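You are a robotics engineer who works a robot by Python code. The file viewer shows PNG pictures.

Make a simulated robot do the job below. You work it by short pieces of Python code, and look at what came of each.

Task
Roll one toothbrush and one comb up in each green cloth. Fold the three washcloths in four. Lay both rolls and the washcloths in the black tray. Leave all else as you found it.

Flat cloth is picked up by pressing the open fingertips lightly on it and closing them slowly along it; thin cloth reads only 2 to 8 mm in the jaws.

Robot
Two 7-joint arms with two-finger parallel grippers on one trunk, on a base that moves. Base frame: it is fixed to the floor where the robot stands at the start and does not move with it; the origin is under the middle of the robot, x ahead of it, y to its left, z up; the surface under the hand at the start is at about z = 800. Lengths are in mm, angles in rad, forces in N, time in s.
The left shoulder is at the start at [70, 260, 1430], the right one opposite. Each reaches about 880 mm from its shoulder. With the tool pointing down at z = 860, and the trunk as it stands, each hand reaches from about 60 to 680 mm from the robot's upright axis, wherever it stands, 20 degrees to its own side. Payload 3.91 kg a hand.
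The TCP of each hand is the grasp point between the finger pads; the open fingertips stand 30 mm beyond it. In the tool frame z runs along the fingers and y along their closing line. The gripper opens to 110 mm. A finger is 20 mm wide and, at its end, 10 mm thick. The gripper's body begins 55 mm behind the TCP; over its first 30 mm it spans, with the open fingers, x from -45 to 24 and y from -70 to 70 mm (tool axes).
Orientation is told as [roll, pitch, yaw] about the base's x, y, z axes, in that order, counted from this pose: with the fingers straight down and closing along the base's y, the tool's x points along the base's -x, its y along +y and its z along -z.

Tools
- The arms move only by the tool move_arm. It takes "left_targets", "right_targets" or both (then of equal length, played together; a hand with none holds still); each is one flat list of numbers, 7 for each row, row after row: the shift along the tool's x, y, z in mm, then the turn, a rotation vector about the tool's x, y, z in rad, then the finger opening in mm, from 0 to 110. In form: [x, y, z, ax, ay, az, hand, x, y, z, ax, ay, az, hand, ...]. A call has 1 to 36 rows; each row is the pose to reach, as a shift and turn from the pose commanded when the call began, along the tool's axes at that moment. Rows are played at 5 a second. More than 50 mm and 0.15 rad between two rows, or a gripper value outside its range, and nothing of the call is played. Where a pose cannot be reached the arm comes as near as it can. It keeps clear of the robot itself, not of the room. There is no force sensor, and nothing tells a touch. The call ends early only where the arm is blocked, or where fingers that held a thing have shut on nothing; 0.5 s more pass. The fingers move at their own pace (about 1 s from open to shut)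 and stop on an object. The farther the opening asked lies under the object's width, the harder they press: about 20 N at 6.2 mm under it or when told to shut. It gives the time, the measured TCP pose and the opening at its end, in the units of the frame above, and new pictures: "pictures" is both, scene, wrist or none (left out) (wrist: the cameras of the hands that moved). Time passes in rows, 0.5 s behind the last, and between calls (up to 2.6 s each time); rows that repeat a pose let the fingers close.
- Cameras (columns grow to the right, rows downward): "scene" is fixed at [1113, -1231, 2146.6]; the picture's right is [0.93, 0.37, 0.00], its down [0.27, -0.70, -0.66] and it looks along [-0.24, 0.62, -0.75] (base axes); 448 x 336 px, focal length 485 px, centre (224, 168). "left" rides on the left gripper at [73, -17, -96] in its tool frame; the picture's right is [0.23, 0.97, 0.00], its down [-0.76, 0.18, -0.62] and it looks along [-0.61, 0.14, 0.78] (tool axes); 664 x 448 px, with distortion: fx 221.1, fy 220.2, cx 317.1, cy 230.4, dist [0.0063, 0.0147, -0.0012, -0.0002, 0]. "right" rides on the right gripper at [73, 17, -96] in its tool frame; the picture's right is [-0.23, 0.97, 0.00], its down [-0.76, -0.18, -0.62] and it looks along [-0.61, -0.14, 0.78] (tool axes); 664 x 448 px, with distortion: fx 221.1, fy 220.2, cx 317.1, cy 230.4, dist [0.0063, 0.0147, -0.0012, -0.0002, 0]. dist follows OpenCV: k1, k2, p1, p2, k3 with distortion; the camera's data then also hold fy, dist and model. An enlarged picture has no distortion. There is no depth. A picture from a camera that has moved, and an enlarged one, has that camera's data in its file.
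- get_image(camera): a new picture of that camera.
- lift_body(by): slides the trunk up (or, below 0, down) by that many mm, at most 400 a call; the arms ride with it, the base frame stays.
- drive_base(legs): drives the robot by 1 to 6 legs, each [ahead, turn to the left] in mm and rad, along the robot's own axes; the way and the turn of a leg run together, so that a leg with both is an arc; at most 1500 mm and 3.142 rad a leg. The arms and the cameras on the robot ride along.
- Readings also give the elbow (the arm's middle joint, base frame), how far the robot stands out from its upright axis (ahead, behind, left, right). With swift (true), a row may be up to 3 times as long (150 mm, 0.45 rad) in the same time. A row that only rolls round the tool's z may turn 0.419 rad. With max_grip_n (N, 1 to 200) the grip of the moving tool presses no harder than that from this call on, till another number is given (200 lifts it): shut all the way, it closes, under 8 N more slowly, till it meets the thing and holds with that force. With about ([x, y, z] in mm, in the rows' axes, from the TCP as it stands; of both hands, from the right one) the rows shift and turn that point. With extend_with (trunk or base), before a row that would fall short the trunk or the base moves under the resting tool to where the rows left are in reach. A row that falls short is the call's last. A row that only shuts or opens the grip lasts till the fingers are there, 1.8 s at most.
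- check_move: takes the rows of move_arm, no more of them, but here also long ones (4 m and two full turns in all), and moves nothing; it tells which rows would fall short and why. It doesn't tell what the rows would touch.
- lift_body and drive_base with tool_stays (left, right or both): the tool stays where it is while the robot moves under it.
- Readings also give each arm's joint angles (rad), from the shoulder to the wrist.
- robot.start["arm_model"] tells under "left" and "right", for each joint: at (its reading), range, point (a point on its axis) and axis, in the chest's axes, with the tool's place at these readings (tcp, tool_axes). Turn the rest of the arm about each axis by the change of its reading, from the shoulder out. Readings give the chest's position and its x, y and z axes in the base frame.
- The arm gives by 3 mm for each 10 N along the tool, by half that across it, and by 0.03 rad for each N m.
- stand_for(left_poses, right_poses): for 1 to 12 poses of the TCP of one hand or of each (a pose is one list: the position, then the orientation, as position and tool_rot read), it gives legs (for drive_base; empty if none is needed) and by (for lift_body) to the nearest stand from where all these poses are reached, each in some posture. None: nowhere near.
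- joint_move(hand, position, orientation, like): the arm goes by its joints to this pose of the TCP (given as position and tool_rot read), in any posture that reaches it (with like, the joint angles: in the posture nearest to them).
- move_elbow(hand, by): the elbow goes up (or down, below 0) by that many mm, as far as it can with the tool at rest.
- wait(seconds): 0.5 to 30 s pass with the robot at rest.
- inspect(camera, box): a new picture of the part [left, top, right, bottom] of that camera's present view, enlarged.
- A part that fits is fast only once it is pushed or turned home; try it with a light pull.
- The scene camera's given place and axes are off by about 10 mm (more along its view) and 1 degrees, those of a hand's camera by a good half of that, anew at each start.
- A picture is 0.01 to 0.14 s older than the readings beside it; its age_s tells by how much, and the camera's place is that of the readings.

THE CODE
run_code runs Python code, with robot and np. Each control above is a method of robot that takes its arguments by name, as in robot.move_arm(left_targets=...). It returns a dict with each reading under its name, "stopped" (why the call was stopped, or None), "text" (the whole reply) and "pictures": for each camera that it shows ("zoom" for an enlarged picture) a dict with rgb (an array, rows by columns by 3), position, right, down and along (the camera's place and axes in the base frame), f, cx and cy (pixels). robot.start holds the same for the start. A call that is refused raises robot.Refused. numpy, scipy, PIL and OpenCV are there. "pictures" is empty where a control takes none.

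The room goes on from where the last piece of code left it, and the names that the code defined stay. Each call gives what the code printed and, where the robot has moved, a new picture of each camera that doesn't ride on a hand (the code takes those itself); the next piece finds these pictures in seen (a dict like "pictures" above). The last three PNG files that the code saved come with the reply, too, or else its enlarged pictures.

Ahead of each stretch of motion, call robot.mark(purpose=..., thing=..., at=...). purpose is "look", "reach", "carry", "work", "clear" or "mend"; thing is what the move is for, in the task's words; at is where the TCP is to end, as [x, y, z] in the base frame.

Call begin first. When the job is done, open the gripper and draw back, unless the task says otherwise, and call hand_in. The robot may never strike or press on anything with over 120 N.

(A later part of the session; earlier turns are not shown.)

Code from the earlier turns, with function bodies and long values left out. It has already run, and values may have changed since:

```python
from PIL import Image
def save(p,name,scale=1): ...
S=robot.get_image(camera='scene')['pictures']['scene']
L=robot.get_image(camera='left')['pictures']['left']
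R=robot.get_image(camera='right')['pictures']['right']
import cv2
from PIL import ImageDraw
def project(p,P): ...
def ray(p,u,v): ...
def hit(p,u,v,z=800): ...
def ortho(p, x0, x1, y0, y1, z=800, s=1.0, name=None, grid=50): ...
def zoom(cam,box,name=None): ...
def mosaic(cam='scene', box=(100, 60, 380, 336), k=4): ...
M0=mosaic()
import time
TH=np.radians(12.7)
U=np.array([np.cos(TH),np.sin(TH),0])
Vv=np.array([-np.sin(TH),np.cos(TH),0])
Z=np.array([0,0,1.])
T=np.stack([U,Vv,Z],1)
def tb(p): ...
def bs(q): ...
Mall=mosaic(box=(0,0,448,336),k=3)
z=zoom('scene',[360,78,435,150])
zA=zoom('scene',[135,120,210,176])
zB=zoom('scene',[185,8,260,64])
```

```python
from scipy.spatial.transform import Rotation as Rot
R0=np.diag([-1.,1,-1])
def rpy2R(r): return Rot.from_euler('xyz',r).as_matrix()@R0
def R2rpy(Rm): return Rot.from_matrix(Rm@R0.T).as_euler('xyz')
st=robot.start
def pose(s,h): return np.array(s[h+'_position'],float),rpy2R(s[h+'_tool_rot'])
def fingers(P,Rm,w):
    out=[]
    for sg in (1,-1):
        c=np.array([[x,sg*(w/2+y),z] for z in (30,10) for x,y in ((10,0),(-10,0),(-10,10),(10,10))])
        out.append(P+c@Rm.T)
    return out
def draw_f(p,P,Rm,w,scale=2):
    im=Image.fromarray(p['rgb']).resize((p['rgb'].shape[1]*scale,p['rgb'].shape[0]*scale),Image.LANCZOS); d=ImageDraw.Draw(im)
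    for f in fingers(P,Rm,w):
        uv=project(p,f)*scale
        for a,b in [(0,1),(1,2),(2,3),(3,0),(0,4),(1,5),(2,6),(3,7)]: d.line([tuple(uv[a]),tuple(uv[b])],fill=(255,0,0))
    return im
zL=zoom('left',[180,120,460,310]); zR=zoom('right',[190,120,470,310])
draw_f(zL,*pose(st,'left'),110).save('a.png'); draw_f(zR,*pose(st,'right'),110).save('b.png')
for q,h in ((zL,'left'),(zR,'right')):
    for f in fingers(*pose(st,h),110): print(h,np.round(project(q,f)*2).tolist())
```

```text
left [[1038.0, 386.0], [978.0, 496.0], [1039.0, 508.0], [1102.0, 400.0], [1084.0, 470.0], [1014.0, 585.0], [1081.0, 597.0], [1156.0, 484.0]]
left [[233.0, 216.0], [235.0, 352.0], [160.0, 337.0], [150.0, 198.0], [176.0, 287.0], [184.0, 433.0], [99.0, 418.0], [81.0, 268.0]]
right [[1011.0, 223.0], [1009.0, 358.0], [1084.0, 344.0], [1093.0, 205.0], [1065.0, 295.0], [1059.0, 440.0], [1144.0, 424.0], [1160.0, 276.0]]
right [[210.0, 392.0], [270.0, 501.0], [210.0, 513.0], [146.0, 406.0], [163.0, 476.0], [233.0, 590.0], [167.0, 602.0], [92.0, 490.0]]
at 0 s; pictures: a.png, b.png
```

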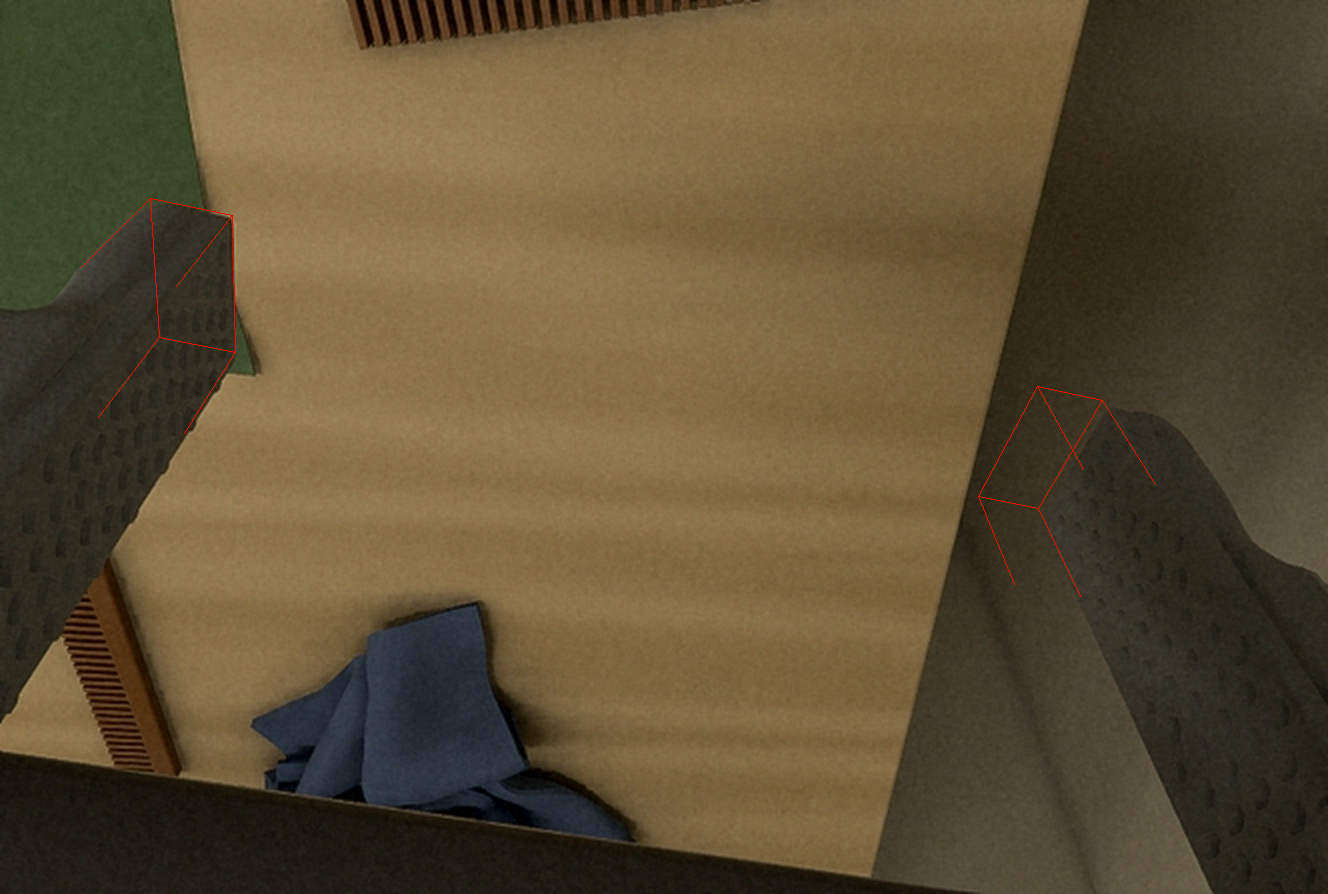

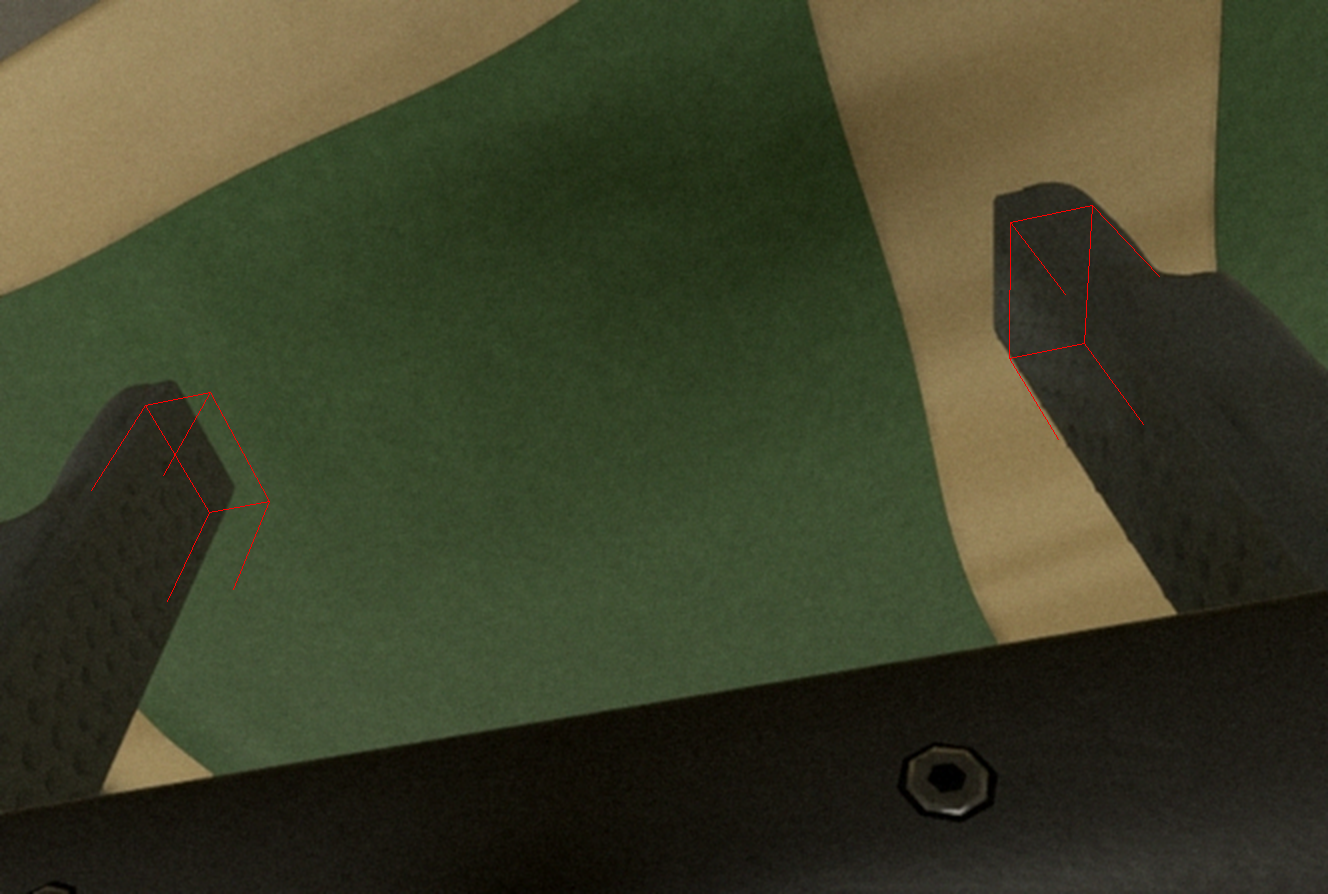

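```python
from scipy.optimize import least_squares
CAL={'scene':np.zeros(6),'left':np.zeros(6),'right':np.zeros(6)}
def fix(p,cam,cal=None):
    c=(cal or CAL)[cam]
    A=np.stack([p['right'],p['down'],p['along']],1)
    q=dict(p); q['position']=p['position']+A@c[:3]
    A2=A@Rot.from_rotvec(c[3:]).as_matrix()
    q['right'],q['down'],q['along']=A2.T
    return q
def meta(p): return {k:v for k,v in p.items() if k!='rgb'}
OBS=[] # (cam, picture, uv, kind, data, sigma_px)
def add(cam,p,uv,scale,kind,data,sig): OBS.append((cam,meta(p),np.array(uv,float)/scale,kind,data,sig/scale))
PL,RL=pose(st,'left');PR,RR=pose(st,'right')
add('scene',zA,(530,981),3,'known',PR+[0,-64,-30],6)
add('scene',zA,(797,548),3,'known',PR+[0,55,-30],6)
add('scene',zB,(620,917),3,'known',PL+[0,-64,-30],6)
add('scene',zB,(809,629),3,'known',PL+[0,55,-30],6)
for uv,pt in [((234,219),(10,-55,30)),((236,358),(-10,-55,30)),((1106,408),(10,55,30)),((1050,520),(-10,55,30))]:
    add('left',zL,uv,2,'known',PL+RL@np.array(pt),5)
for uv,pt in [((994,196),(10,55,30)),((994,330),(-10,55,30)),((175,379),(10,-55,30)),((235,488),(-10,-55,30))]:
    add('right',zR,uv,2,'known',PR+RR@np.array(pt),5)
for i,uv in enumerate([(219,625),(460,651),(923,709),(1092,735)]): add('left',L,uv,2,'screw',(PL,RL,i),2)
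for i,uv in enumerate([(250,654),(391,632),(780,573),(973,544)]): add('right',R,uv,2,'screw',(PR,RR,i),2)
for n,uv in dict(g1fl=(597,226),g1fr=(561,416),g1nr=(301,380),g2nl=(285,444),g2fl=(554,481),g2nr=(211,680),wnl=(188,727),br1=(426,64)).items(): add('scene',M0,uv,1,'pt',n,1.5)
for n,uv in dict(g1nr=(897,59),g2nl=(709,177),g2nr=(290,396),wnl=(219,421)).items(): add('right',R,uv,2,'pt',n,2)
for n,uv in dict(g1fr=(135,387),g2fl=(26,388),br1=(797,46)).items(): add('left',L,uv,2,'pt',n,2)
add('left',zL,(257,376),2,'pt','g1fl',3)
HGT=dict(wnl=(4,1.5),br1=(16,5))
def BA(verbose=True):
    global CAL,Z0,PTS
    names=sorted({o[4] for o in OBS if o[3]=='pt'})
    x0=[np.zeros(18),[800.],[24,-60,22,42]]
    for n in names:
        o=[o for o in OBS if o[3]=='pt' and o[4]==n][0]; x0.append(hit(fix(o[1],o[0]),*o[2]))
    x0=np.concatenate(x0)
    def res(x,show=False):
        cal={c:x[6*i:6*i+6]*[1,1,1,1e-3,1e-3,1e-3] for i,c in enumerate(('scene','left','right'))}
        r=[x[:6]/[10,10,20,17,17,17],x[6:12]/[6,6,10,10,10,10],x[12:18]/[6,6,10,10,10,10],[(x[18]-800)/ZSIG],(x[19:23]-[24,-60,22,42])/[3,10,10,10]]
        P={n:x[23+3*i:26+3*i] for i,n in enumerate(names)}
        for n in names:
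            h,s=HGT.get(n,(1.5,1)); r.append([(P[n][2]-x[18]-h)/s])
        for cam,p,uv,kind,data,sig in OBS:
            if kind=='known': X=data
            elif kind=='pt': X=P[data]
            else: X=data[0]+data[1]@np.array([x[19],[-x[22],-x[21],x[21],x[22]][data[2]],x[20]])
            e=(project(fix(p,cam,cal),X)-uv)/sig; r.append(e)
            if show and np.abs(e).max()>1.5: print(cam,kind,data if kind=='pt' else '',e.round(1))
        if show: return cal,P
        return np.concatenate(r)
    s=least_squares(res,x0,loss='soft_l1',f_scale=2)
    CAL,PTS=res(s.x,True); Z0=s.x[18]
    cov=np.linalg.inv(s.jac.T@s.jac)
    print('cost',s.cost,'Z0',Z0,'+-',cov[18,18]**.5,'screw',s.x[19:23].round(1)); print(s.x[:18].reshape(3,6).round(1)); print(np.sqrt(np.diag(cov))[:18].reshape(3,6).round(1))
ZSIG=10
np.set_printoptions(suppress=True,precision=2,linewidth=160)
BA()
```

```text
left known  [-1.9  0.5]
cost 10.074999438974688 Z0 799.1155790284248 +- 1.3489457009417536 screw [ 23.1 -62.8  25.   45.7]
[[  0.4  -2.   -5.2   5.9  17.9  -0.6]
 [ -3.3  -3.4  11.9   1.4 -10.   -5.4]
 [  2.    2.9   3.8   4.4   7.8  10.2]]
[[7.4 7.6 7.4 4.4 4.2 3. ]
 [0.5 0.7 0.6 4.8 3.1 2.2]
 [0.5 0.8 0.6 6.1 3.6 2.8]]
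at 0 s; pictures: none, as the robot has not moved
```

```python
def omap(p,u0,u1,v0,v1,z=None,s=1.0,name=None,grid=50):
    q=dict(p)
    for k in ('position','right','down','along'): q[k]=tb(p[k])
    return ortho(q,u0,u1,v0,v1,z=Z0+1 if z is None else z,s=s,name=name,grid=grid)
def th(p,u,v,dz=1): return tb(hit(p,u,v,Z0+dz))
F0=fix(M0,'scene')
print('front edge',th(F0,370,47,0),th(F0,43,1100,0),'back left',th(F0,1036,113,0))
for n,uv in dict(g1nl=(358,198),g1fl=(597,226),g1fr=(561,416),g1nr=(301,380),g2nl=(285,444),g2fl=(554,481),g2fr=(509,725),g2nr=(211,680),wnl=(188,727),wfl=(507,766),wfr=(463,1073),wnr=(107,1024)).items(): print(n,th(F0,*uv))
print('wall',[tb(hit(fix(S,'scene'),*px,z=0)) for px in [(5,137),(120,150)]])
omap(F0,380,1200,-950,350,s=1.15,name='a.png',grid=50)
AM=robot.start['arm_model']
def fk(h,q,all=False):
    m=AM[h]; Rm=np.eye(3); t=np.zeros(3); pts=[]; axs=[]
    for i in range(7):
        p=np.array(m['point'][i]);a=np.array(m['axis'][i]);a=a/np.linalg.norm(a)
        pts.append(Rm@p+t); axs.append(Rm@a)
        Ri=Rot.from_rotvec(a*(q[i]-m['at'][i])).as_matrix()
        t=Rm@(p-Ri@p)+t; Rm=Rm@Ri
    P=Rm@np.array(m['tcp'])+t; A=Rm@np.array(m['tool_axes']).T
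    return (P,A,np.array(pts),np.array(axs)) if all else (P,A)
print(fk('left',st['left_joint angles']))
```

```text
front edge [437.32 314.34 799.12] [ 433.79 -928.63  799.12] back left [1185.    314.92  799.12]
g1nl [472.9   57.09 800.12]
g1fl [725.22  53.13 800.12]
g1fr [ 720.23 -216.93  800.12]
g1nr [ 468.57 -209.07  800.12]
g2nl [ 470.93 -291.46  800.12]
g2fl [ 723.53 -297.88  800.12]
g2fr [ 719.11 -565.79  800.12]
g2nr [ 466.14 -559.3   800.12]
wnl [ 458.6  -607.5   800.12]
wfl [ 722.91 -604.97  800.12]
wfr [ 727.1  -865.05  800.12]
wnr [ 463.43 -866.87  800.12]
wall [array([-821.47,  511.09,    0.  ]), array([-80.34, 512.92,   0.  ])]
(array([ 542.39,  325.43, -388.04]), array([[-1.,  0., -0.],
       [ 0.,  1.,  0.],
       [ 0.,  0., -1.]]))
at 0 s; pictures: a.png
```

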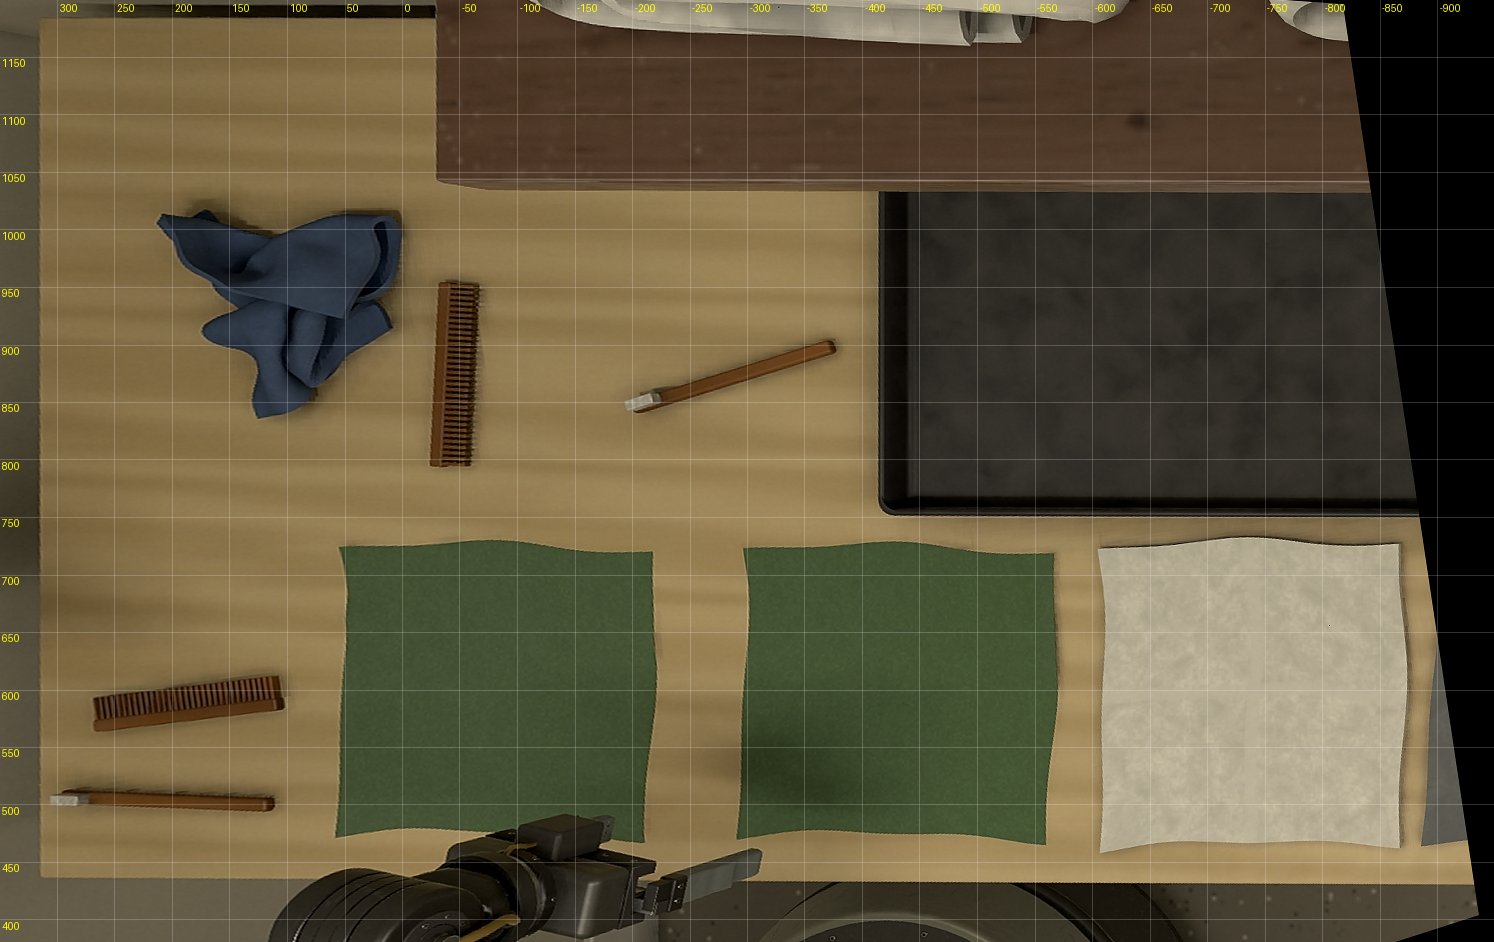

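```python
def ik(h,P,A,q0,elb=None,it=60,margin=0.04):
    lo,hi=np.array(AM[h]['range']).T; lo=lo+margin;hi=hi-margin
    q=np.clip(np.array(q0,float),lo,hi)
    for k in range(it):
        p,a,pts,axs=fk(h,q,True)
        e=np.r_[(P-p)/300,Rot.from_matrix(A@a.T).as_rotvec()]
        if np.linalg.norm(e)<1e-3: return q,True
        J=np.r_[np.cross(axs,p-pts).T/300,axs.T]
        free=np.ones(7)
        for _ in range(3):
            Jf=J*free; dq=Jf.T@np.linalg.solve(Jf@Jf.T+1e-3*np.eye(6),e)
            bad=((q<=lo+1e-6)&(dq<0))|((q>=hi-1e-6)&(dq>0))
            if not (bad&(free>0)).any(): break
            free[bad]=0
        n=np.abs(dq).max(); 
        if n>.3: dq*=.3/n
        q=np.clip(q+dq,lo,hi)
    return q,False
def Rz(a): return Rot.from_euler('z',a).as_matrix()
def ori(yaw,tu=0,tv=0):
    """table axes. yaw in deg (0: camera toward robot, closing along v). tu: fingers lean to point +u; tv: fingers lean to point +v"""
    return Rot.from_rotvec(np.radians([tv,-tu,0])).as_matrix()@Rz(np.radians(yaw))@R0
def tochest(stand,P,A):
    u,v,hd,zc=stand; Q=Rz(np.radians(hd))
    return Q.T@(np.array(P)-[u,v,zc]),Q.T@A
rng=np.random.default_rng(0)
def anyik(h,stand,P,A,n=12):
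    p,a=tochest(stand,P,A); lo,hi=np.array(AM[h]['range']).T
    for i in range(n):
        q0=st[h+'_joint angles'] if i==0 else rng.uniform(lo,hi)
        q,ok=ik(h,p,a,q0)
        if ok: return q
    return None
for zc in (1430,1330,1230):
  for du in (350,450,550):
    stand=(0,0,0,zc); out=''
    for a in range(-60,61,15):
        A=ori(90,a); tip=np.array([du,-58,812]); q=anyik('right',stand,tip-30*A[:,2],A,6)
        out+=' %d:%s'%(a,'Y' if q is not None else '-')
    print(zc,du,out)
```

```text
1430 350  -60:- -45:Y -30:Y -15:Y 0:Y 15:Y 30:Y 45:Y 60:Y
1430 450  -60:- -45:- -30:Y -15:Y 0:Y 15:Y 30:Y 45:Y 60:Y
1430 550  -60:- -45:- -30:- -15:- 0:Y 15:Y 30:Y 45:Y 60:Y
1330 350  -60:- -45:- -30:Y -15:Y 0:Y 15:Y 30:Y 45:Y 60:Y
1330 450  -60:- -45:Y -30:- -15:Y 0:Y 15:Y 30:Y 45:Y 60:Y
1330 550  -60:- -45:- -30:- -15:Y 0:Y 15:Y 30:Y 45:Y 60:Y
1230 350  -60:Y -45:- -30:Y -15:Y 0:- 15:Y 30:Y 45:Y 60:Y
1230 450  -60:- -45:- -30:Y -15:Y 0:- 15:Y 30:Y 45:Y 60:Y
1230 550  -60:- -45:- -30:Y -15:Y 0:Y 15:Y 30:Y 45:Y 60:Y
at 0 s; pictures: none, as the robot has not moved
```

```python
from scipy.interpolate import PchipInterpolator
from scipy.spatial.transform import Slerp, RotationSpline
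cmd={h:pose(st,h) for h in ('left','right')}; opn={'left':110.,'right':110.}
def upd(r,resync=()):
    global st
    st=r
    for h in resync: cmd[h]=pose(st,h)
    if r['stopped']: print('STOPPED:',r['stopped'])
def tip(h,s=None):
    P,A=pose(s or st,h); return tb(P+30*A[:,2])
def ctip(h):
    P,A=cmd[h]; return tb(P+30*A[:,2]),T.T@A
def stand():
    c=tb(st['chest position']); ax=np.array(st['chest axes'][0])
    return (c[0],c[1],np.degrees(np.arctan2(ax[1],ax[0])-TH),c[2])
def show(hs=('left','right')):
    for h in hs:
        P,A=pose(st,h); e=tip(h)-ctip(h)[0]
        print(h,'tip',tip(h).round(1),'err',e.round(1),'rot err',np.degrees(tb(Rot.from_matrix(A@cmd[h][1].T).as_rotvec())).round(1),'w',st[h+'_gripper_width'],'q',np.round(st[h+'_joint angles'],2),'elb',tb(st[h+'_elbow']).round())
    print('t',st['time'],'stand',np.round(stand(),1))
def simlegs(s,legs):
    u,v,h=s[0],s[1],np.radians(s[2])
    for a,t in legs:
        c=a*np.sinc(t/2/np.pi); u+=c*np.cos(h+t/2); v+=c*np.sin(h+t/2); h+=t
    return np.array([u,v,np.degrees(h)])
def mark(purpose,thing,at): robot.mark(purpose=purpose,thing=thing,at=[float(x) for x in bs(at)])
s0=stand()
f=lambda x:[[25,x[0]],[x[1],0],[25,x[2]]]
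sol=least_squares(lambda x:simlegs(s0,f(x))-[130,-80,0],[-.3,100,.5]).x
legs=[[float(a),float(b)] for a,b in f(sol)]; print(legs)
mark('reach','comb',[590,187,830])
r=robot.drive_base(legs=legs); upd(r,('left','right')); print(r['text']); show()
def pics(*cams):
    return [robot.get_image(camera=c)['pictures'][c] for c in cams]
L1,R1=pics('left','right'); save(L1,'a.png',2); save(R1,'b.png',2)
```

```text
[[25.0, -0.4161744627430922], [104.25981256400743, 0.0], [25.0, 0.637831277746372]]
time: 4.5
left_position: [613.2, 376.5, 1041.9]
left_tool_rot: [0.0, 0.0, 0.201]
left_gripper_width: 110.0
left_joint angles: [1.463, 0.677, -1.834, 1.515, -1.237, -0.066, 2.409]
left_elbow: [425.0, 489.0, 1388.0]
right_position: [739.9, -162.6, 945.9]
right_tool_rot: [-0.002, 0.0, 0.201]
right_gripper_width: 110.0
right_joint angles: [0.419, -0.019, -0.086, 1.377, 0.073, -1.796, 0.014]
right_elbow: [443.0, -246.0, 1097.0]
trunk travel left (down, up): [-940.0, 0.0]
robot x, y, heading: [144.5, -49.6, 0.203]
stands out: [600.0, 280.0, 550.0, 320.0]
chest position: [145.9, -49.8, 1429.9]
chest axes: [[0.98, 0.1991, 0.0001], [-0.1991, 0.98, -0.0009], [-0.0002, 0.0009, 1.0]]
left tip [ 681.   232.5 1011.9] err [0. 0. 0.] rot err [0. 0. 0.] w 110.0 q [ 1.46  0.68 -1.83  1.52 -1.24 -0.07  2.41] elb [ 522.  384. 1388.]
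right tip [ 686.  -321.3  915.9] err [0. 0. 0.] rot err [0. 0. 0.] w 110.0 q [ 0.42 -0.02 -0.09  1.38  0.07 -1.8   0.01] elb [ 378. -337. 1097.]
t 4.5 stand [ 131.4  -80.7   -1.2 1429.9]
at 5 s; pictures: scene, a.png, b.png
```

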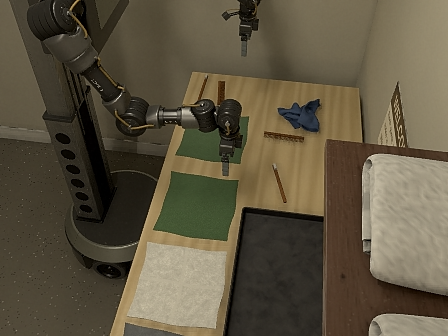

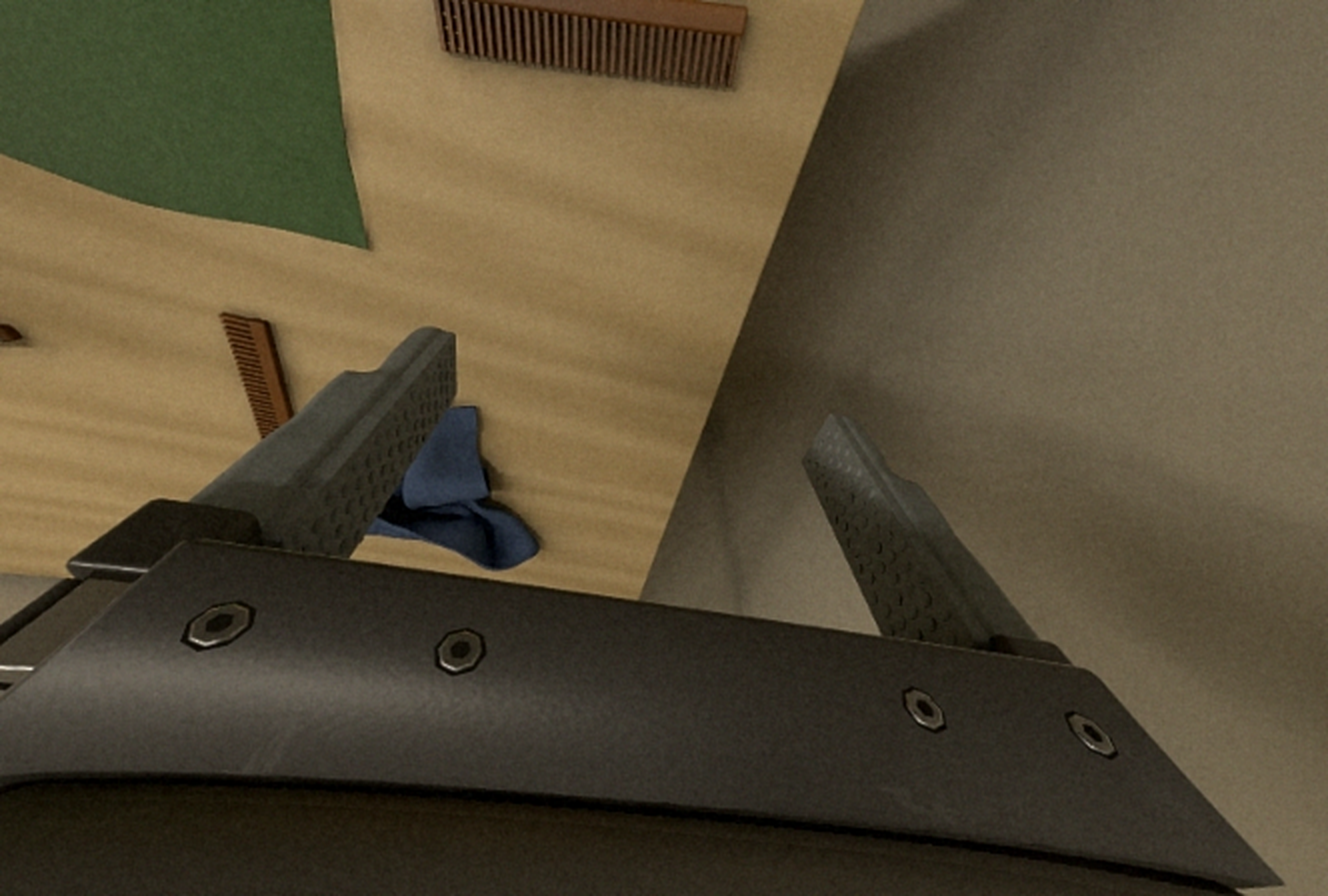

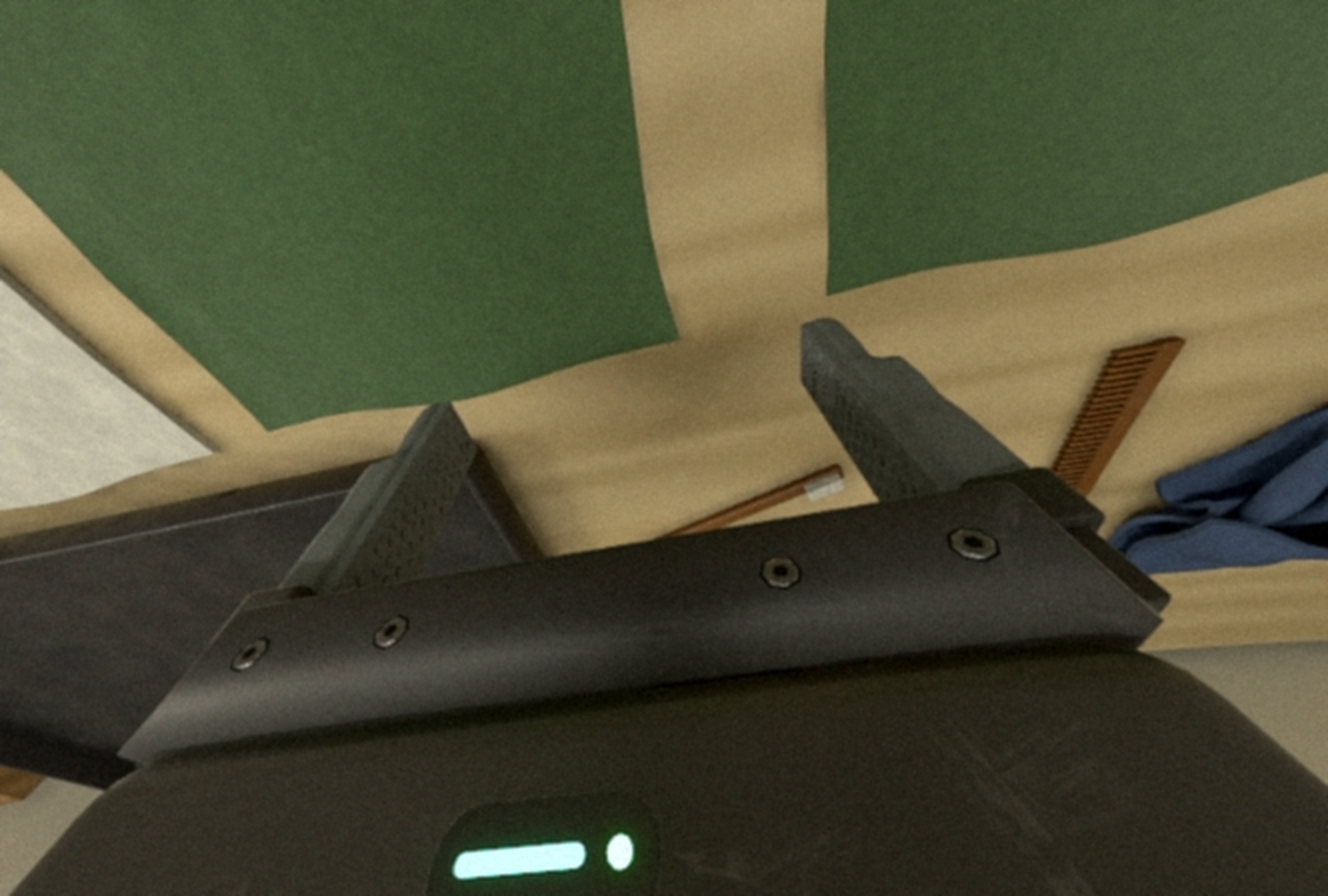

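```python
add('left',L1,(370,249),2,'pt','g1fl',2)
for n,uv in dict(g1fr=(827,296),g2fl=(680,340),g2fr=(269,431),wfl=(217,453)).items(): add('right',R1,uv,2,'pt',n,2)
for n,uv in dict(g2fr=(509,725),wfl=(507,766)).items(): add('scene',M0,uv,1,'pt',n,1.5)
HGT['wfl']=(4,1.5)
BA()
F0=fix(M0,'scene')
omap(fix(L,'left'),470,640,80,330,z=Z0+8,s=5,name='a.png',grid=10)
omap(F0,470,640,80,330,z=Z0+8,s=5,name='b.png',grid=10)
omap(F0,780,970,-400,0,z=Z0+8,s=3.5,name='c.png',grid=10)
```

```text
left known  [-2.   0.4]
cost 11.465160063883282 Z0 799.1167330182756 +- 1.1662182192414787 screw [ 23.3 -63.1  24.9  45.5]
[[  2.7  -0.8  -6.1   6.4  16.6   0.5]
 [ -3.2  -3.3  11.7   1.5 -11.1  -5.7]
 [  1.8   3.    3.6   5.7   9.1   9.8]]
[[7.  6.3 5.7 3.6 4.  2.8]
 [0.4 0.7 0.6 4.6 2.5 2.1]
 [0.5 0.8 0.6 5.9 3.3 2.6]]
at 5 s; pictures: a.png, b.png, c.png
```

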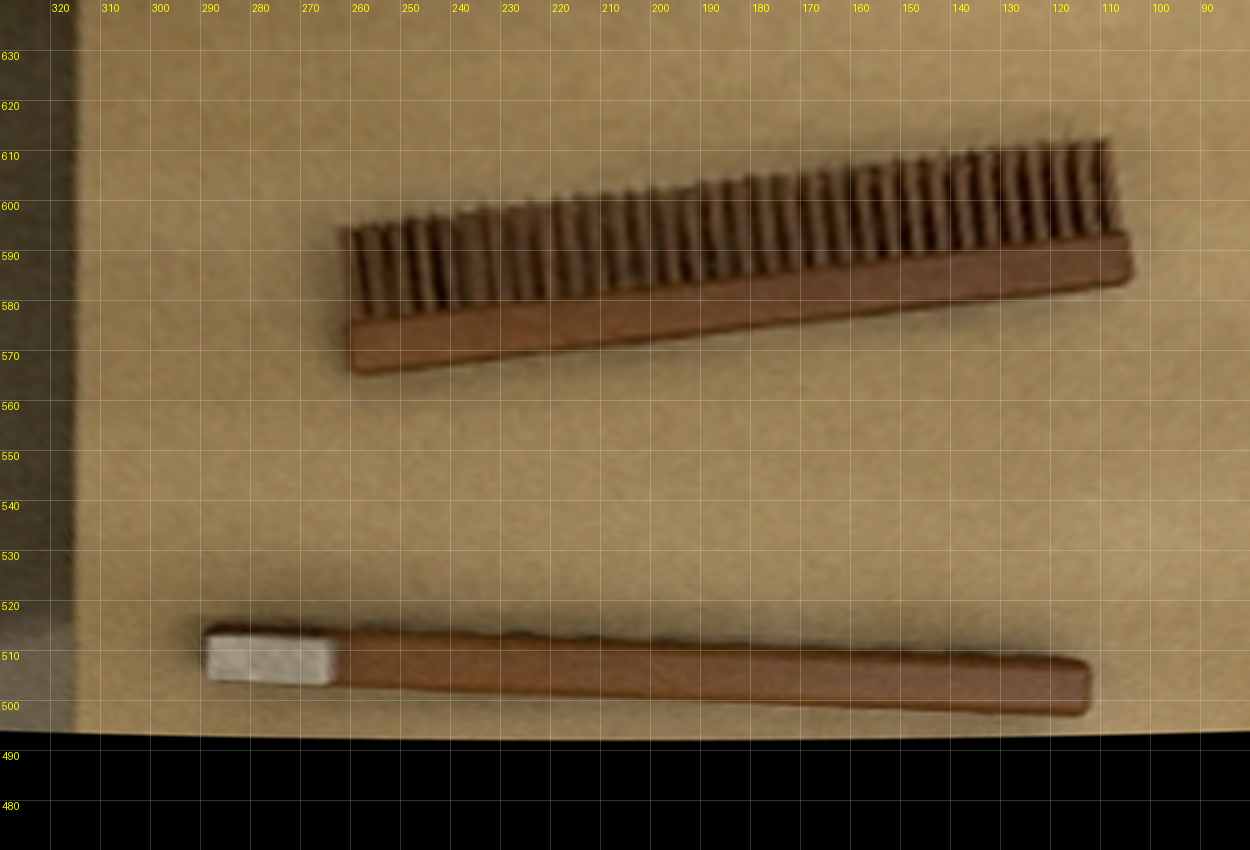

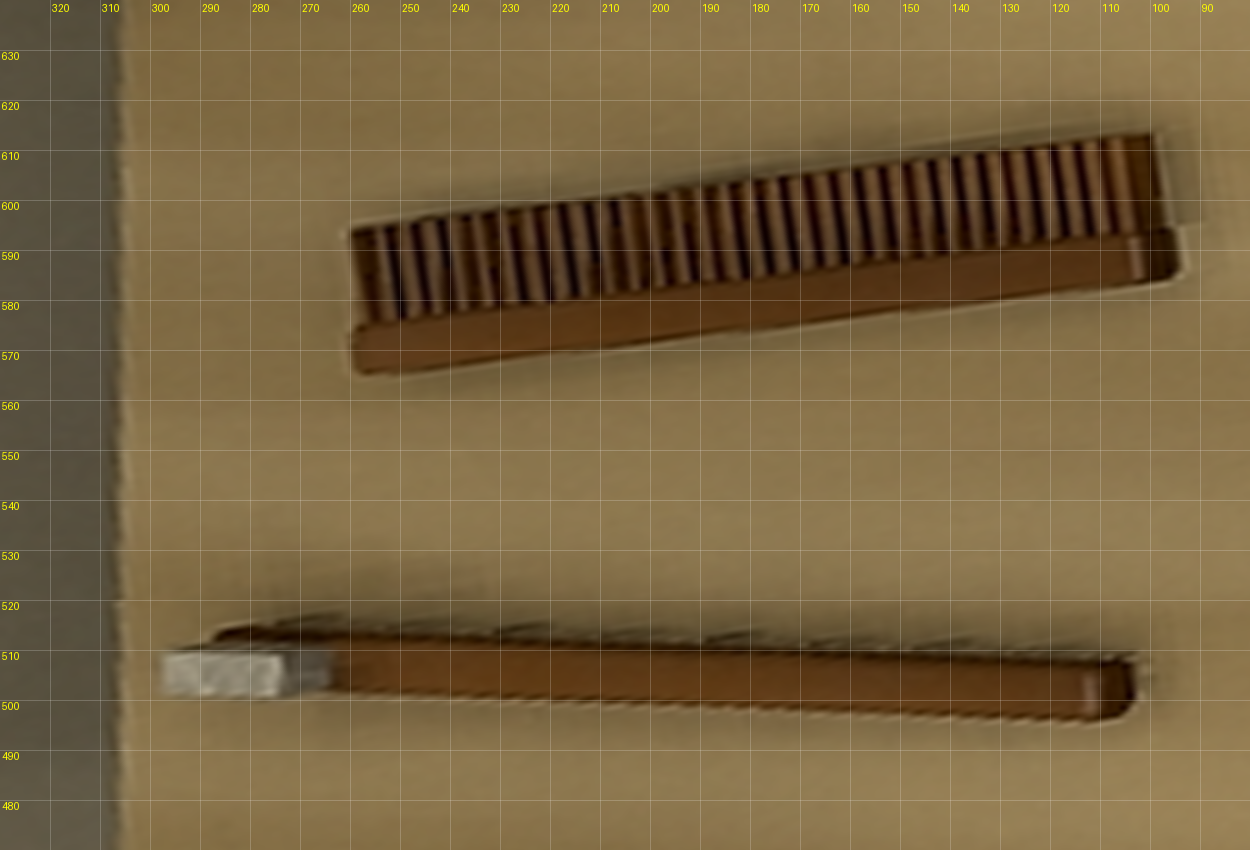

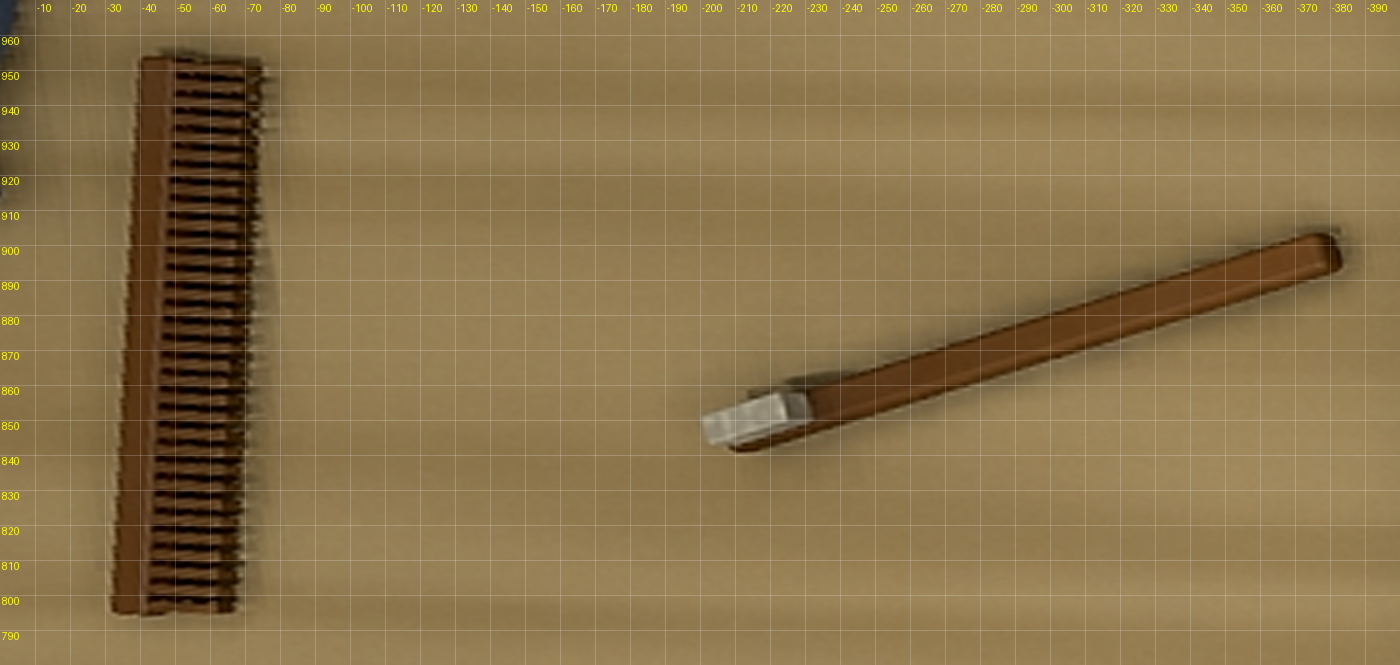

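```python
def path(h,wps):
    """wps: (tip[table], A[table], opening, rows) ; smooth through them. returns list of (tip,A,w)"""
    p0,A0=ctip(h)
    ts=np.r_[0,np.cumsum([w[3] for w in wps])]
    Ps=np.array([p0]+[np.array(w[0],float) for w in wps])
    As=[A0]+[w[1] for w in wps]
    Ws=[opn[h]]+[w[2] for w in wps]
    Am=As[len(As)//2]
    rv=np.array([Rot.from_matrix(a@Am.T).as_rotvec() for a in As])
    t=np.arange(1,ts[-1]+1)
    P=PchipInterpolator(ts,Ps)(t); RV=PchipInterpolator(ts,rv)(t); W=np.interp(t,ts,Ws)
    return [(P[i],Rot.from_rotvec(RV[i]).as_matrix()@Am,float(W[i])) for i in range(len(t))]
def torows(h,pl,ref=None):
    P0,A0=ref or cmd[h]; rows=[]; lp,la=P0,A0; mx=[0,0]
    for p,a,w in pl:
        A=T@a; P=bs(p)-30*A[:,2]
        mx=[max(mx[0],np.linalg.norm(P-lp)),max(mx[1],Rot.from_matrix(A@la.T).magnitude())]; lp,la=P,A
        rows+=list(A0.T@(P-P0))+list(Rot.from_matrix(A0.T@A).as_rotvec())+[w]
    return [float(x) for x in rows],(lp,la),mx
def prep(left,right,raw):
    pls={h:(w if raw else path(h,w)) for h,w in (('left',left),('right',right)) if w}
    n=max(len(p) for p in pls.values())
    for h in pls: pls[h]=pls[h]+[pls[h][-1]]*(n-len(pls[h]))
    return pls,n
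def check(left=None,right=None,raw=False):
    pls,n=prep(left,right,raw); kw={}
    idx=np.unique(np.round(np.linspace(0,n-1,min(n,36))).astype(int))
    for h in pls:
        print(h,'rows',n,'max step',np.round(torows(h,pls[h])[2],3).tolist())
        kw[h+'_targets']=torows(h,[pls[h][i] for i in idx])[0]
    print(robot.check_move(**kw)['text'])
def go(left=None,right=None,raw=False,quiet=False,**kw):
    pls,n=prep(left,right,raw)
    for h in pls:
        mx=torows(h,pls[h])[2]
        assert kw.get('swift') or (mx[0]<=50 and mx[1]<=.15),(h,mx)
    t0=time.time()
    for i in range(0,n,36):
        k=dict(kw); ends={}
        for h in pls: k[h+'_targets'],ends[h],_=torows(h,pls[h][i:i+36])
        r=robot.move_arm(**k)
        for h in pls: cmd[h]=ends[h]; opn[h]=pls[h][i:i+36][-1][2]
        upd(r)
        extra=[l for l in r['text'].split('\n') if not l.startswith(('time','left_','right_','trunk tr','robot x','stands','chest'))]
        if extra: print(extra)
        if r['stopped']:
            for h in pls: cmd[h]=pose(st,h)
            break
    if not quiet: show(pls.keys()); print('wall s',round(time.time()-t0,1))
    return not r['stopped']
def jmove(h,p,a,like=None):
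    A=T@a; P=bs(p)-30*A[:,2]
    kw=dict(hand=h,position=P.tolist(),orientation=R2rpy(A).tolist())
    if like is not None: kw['like']=[float(x) for x in like]
    r=robot.joint_move(**kw); upd(r); cmd[h]=(P,A); show([h])
def myik(h,p,a,q0,s=None):
    P,A=tochest(s or stand(),np.array(p)-30*a[:,2],a); return ik(h,P,A,q0)
def elbow(h,q,s=None):
    s=s or stand(); return Rz(np.radians(s[2]))@fk(h,q,True)[2][3]+[s[0],s[1],s[3]]
Ac=ori(-90+6.7)
for q7 in (1.5,-1.5):
    q,ok=myik('left',[589,184,870],Ac,[0.2,0.15,-0.1,1.2,0,-1.7,q7]); print(q,ok,elbow('left',q))
print(fk('left',[0.417, -0.019, -0.086, 1.379, 0.073, -1.796, 0.014]))
```

```text
[ 0.27 -0.19  0.58  1.53 -1.28 -1.88 -0.7 ] True [ 329.95  122.05 1075.24]
[ 0.11  0.01  0.02  1.66  0.05 -1.78 -1.5 ] True [ 279.53  181.17 1057.38]
(array([ 559.2 ,  228.85, -484.12]), array([[-1.,  0.,  0.],
       [ 0.,  1.,  0.],
       [-0.,  0., -1.]]))
at 5 s; pictures: none, as the robot has not moved
```

```python
def simj(h,q1,n=11):
    s=stand(); q0=np.array(st[h+'_joint angles']); Q=Rz(np.radians(s[2])); o=np.array([s[0],s[1],s[3]])
    for t in np.linspace(0,1,n):
        P,A,pts,_=fk(h,q0+(q1-q0)*t,True)
        print(round(t,1),'tip',(Q@(P+30*A[:,2])+o).round(),'elb',(Q@pts[3]+o).round(),'wr',(Q@pts[5]+o).round(),'z',(Q@A[:,2]).round(2))
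simj('left',q)
```

```text
0.0 tip [ 681.  233. 1013.] elb [ 522.  385. 1388.] wr [ 681.  232. 1233.] z [-0.  0. -1.]
0.1 tip [ 719.  138. 1004.] elb [ 528.  363. 1349.] wr [ 680.  171. 1218.] z [ 0.18 -0.15 -0.97]
0.2 tip [ 749.   54. 1013.] elb [ 527.  340. 1308.] wr [ 674.  118. 1210.] z [ 0.34 -0.29 -0.89]
0.3 tip [ 774.   -8. 1035.] elb [ 519.  319. 1266.] wr [ 668.   76. 1209.] z [ 0.48 -0.38 -0.79]
0.4 tip [ 796.  -39. 1059.] elb [ 503.  297. 1225.] wr [ 662.   48. 1211.] z [ 0.61 -0.39 -0.69]
0.5 tip [ 813.  -36. 1073.] elb [ 480.  277. 1186.] wr [ 659.   36. 1212.] z [ 0.7  -0.33 -0.63]
0.6 tip [ 820.   -5. 1066.] elb [ 451.  257. 1150.] wr [ 658.   41. 1209.] z [ 0.73 -0.21 -0.65]
0.7 tip [ 805.   45. 1036.] elb [ 416.  237. 1119.] wr [ 656.   60. 1196.] z [ 0.68 -0.07 -0.73]
0.8 tip [763. 102. 985.] elb [ 375.  218. 1092.] wr [ 647.   93. 1171.] z [ 0.53  0.04 -0.85]
0.9 tip [690. 151. 925.] elb [ 329.  200. 1071.] wr [ 627.  136. 1135.] z [ 0.29  0.07 -0.96]
1.0 tip [589. 184. 870.] elb [ 280.  181. 1057.] wr [ 589.  184. 1090.] z [ 0.  0. -1.]
at 5 s; pictures: none, as the robot has not moved
```

```python
mark('reach','comb',[589,184,Z0+32])
r=robot.move_elbow(hand='left',by=-280); upd(r); show(['left'])
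w=[([589,184,860],Ac,55,12)]
check(left=w)
```

```text
left tip [ 681.1  231.5 1011.9] err [ 0.1 -1.   0. ] rot err [ 0.   0.1 -0.1] w 110.0 q [ 1.27  0.69 -1.47  1.46 -1.46 -0.22  2.32] elb [ 511.  387. 1341.]
t 5.5 stand [ 131.7  -81.9   -1.2 1429.4]
left rows 12 max step [15.339, 0.119]
every row is in reach
at 6 s; pictures: scene
```

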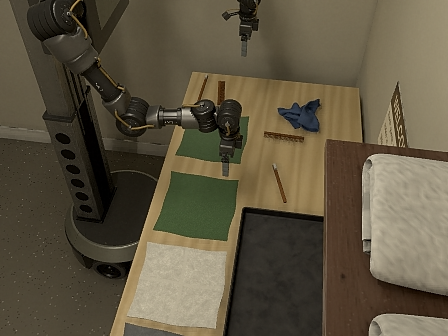

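```python
jmove('left',[589,184,875],Ac,like=q)
L2,=pics('left'); save(L2,'a.png',2)
omap(fix(L2,'left'),470,640,80,330,z=Z0+7,s=5,name='b.png',grid=10)
```

```text
left tip [589.2 184.2 874.9] err [ 0.2  0.2 -0.1] rot err [0.1 0.3 0. ] w 110.0 q [ 0.12 -0.    0.06  1.68 -0.06 -1.8  -1.44] elb [ 281.  175. 1057.]
t 10.2 stand [ 131.7  -81.9   -1.2 1429.5]
at 10 s; pictures: scene, a.png, b.png
```

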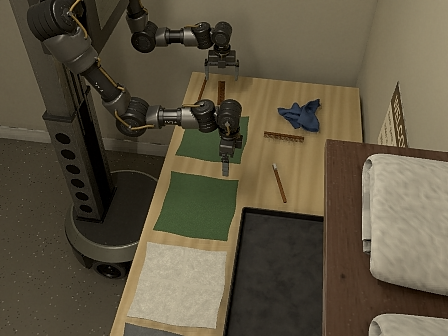

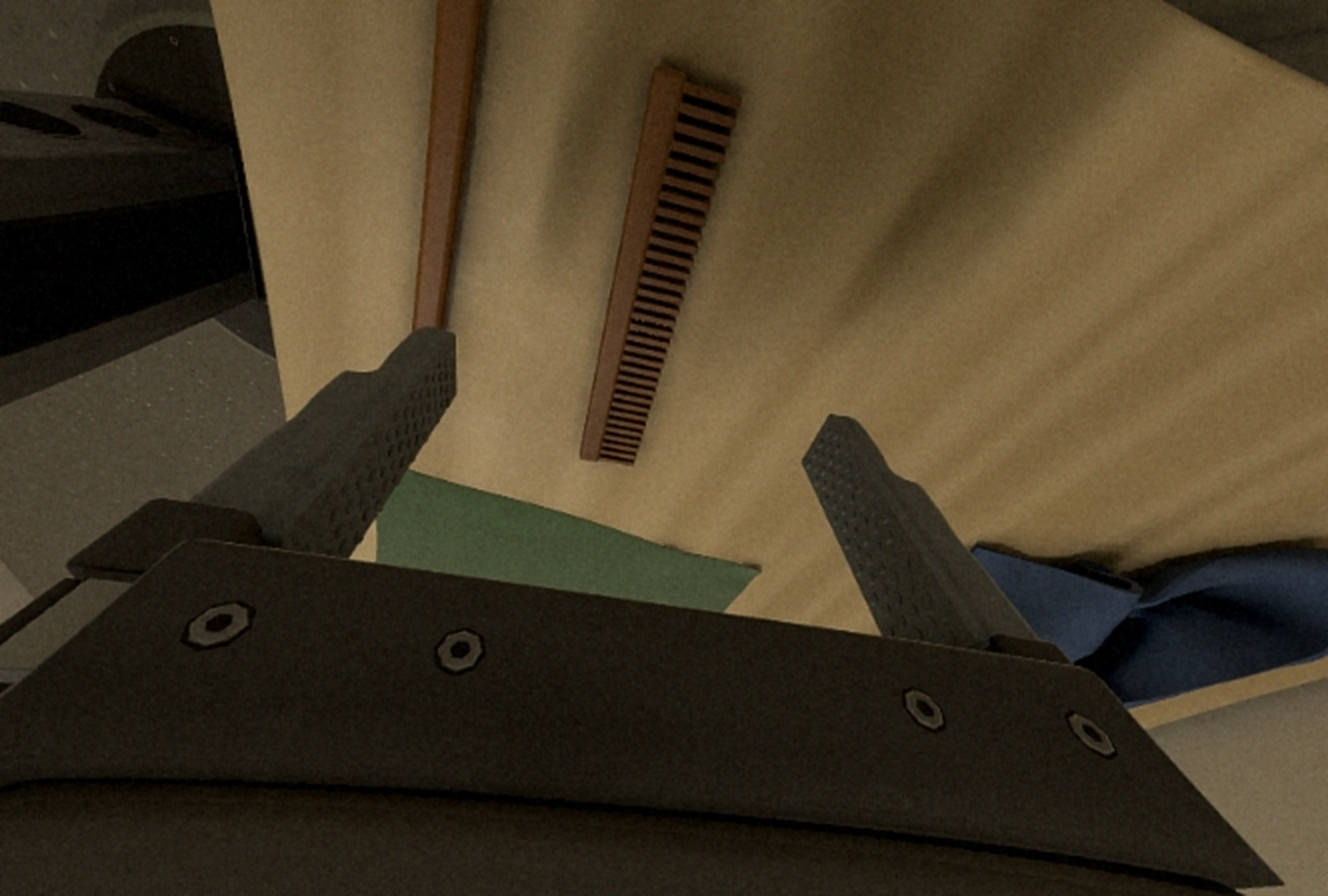

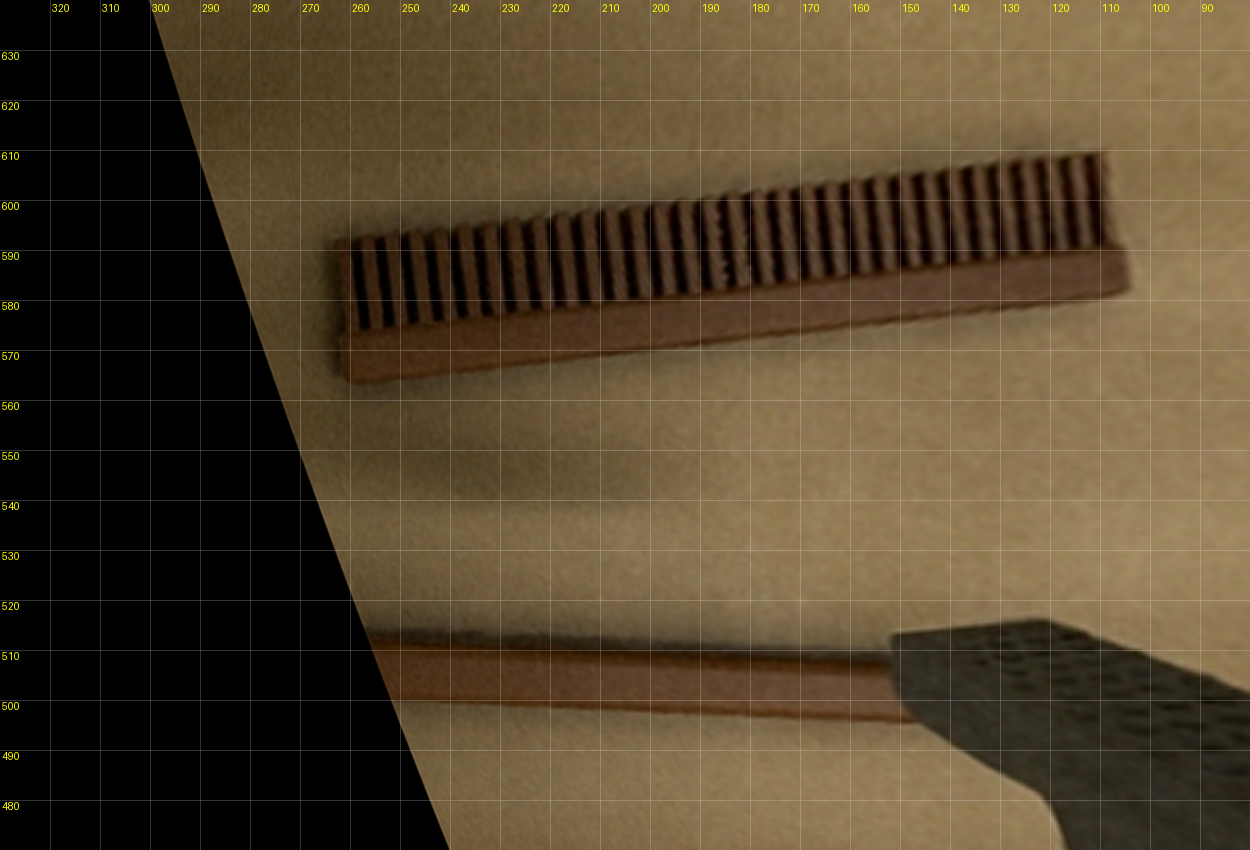

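```python
add('left',L2,(761,569),2,'pt','g1fl',2); BA()
mark('reach','comb',[587,184,Z0+32])
g=[587,184,Z0+2]
go(left=[([587,184,Z0+20],Ac,52,3),(g,Ac,48,2),(g,Ac,0,1)],max_grip_n=12)
```

```text
left known  [-2.3  0.5]
left pt g1fl [1.8 0.3]
cost 13.588119886430892 Z0 798.6096316342491 +- 1.1104253968674254 screw [ 23.3 -63.4  24.8  45.3]
[[ 5.8  0.1 -6.2  6.8 14.7  1.3]
 [-3.2 -2.9 11.6  5.  -9.9 -5.8]
 [ 1.7  3.5  3.5  8.7  9.9  9.3]]
[[7.  6.3 5.7 3.5 4.  2.8]
 [0.4 0.7 0.6 4.4 2.4 2. ]
 [0.5 0.8 0.6 5.9 3.3 2.6]]
["left joints allow a turn about the tool's z of: [4.189, -2.793]"]
left tip [587.6 184.  800.3] err [ 0.6 -0.  -0.3] rot err [-0.1 -0.2  0.2] w 0.0 q [ 0.11  0.    0.06  1.45 -0.07 -1.55 -1.42] elb [ 278.  178. 1057.]
t 14.5 stand [ 131.7  -81.7   -1.2 1429.4]
wall s 5.0
at 15 s; pictures: scene
```

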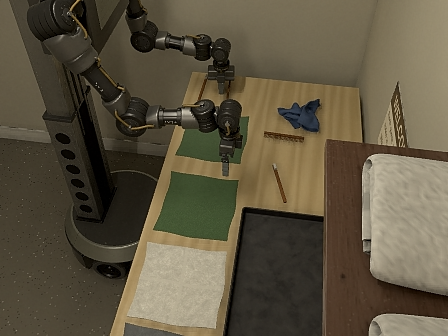

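```python
L3,=pics('left'); draw_f(fix(L3,'left'),*pose(st,'left'),0).save('a.png')
z=zoom('scene',[185,60,260,116]); save(z,'b.png',2.5)
z=zoom('left',[230,60,430,260]); save(z,'c.png',2)
```

```text
at 15 s; pictures: a.png, b.png, c.png
```

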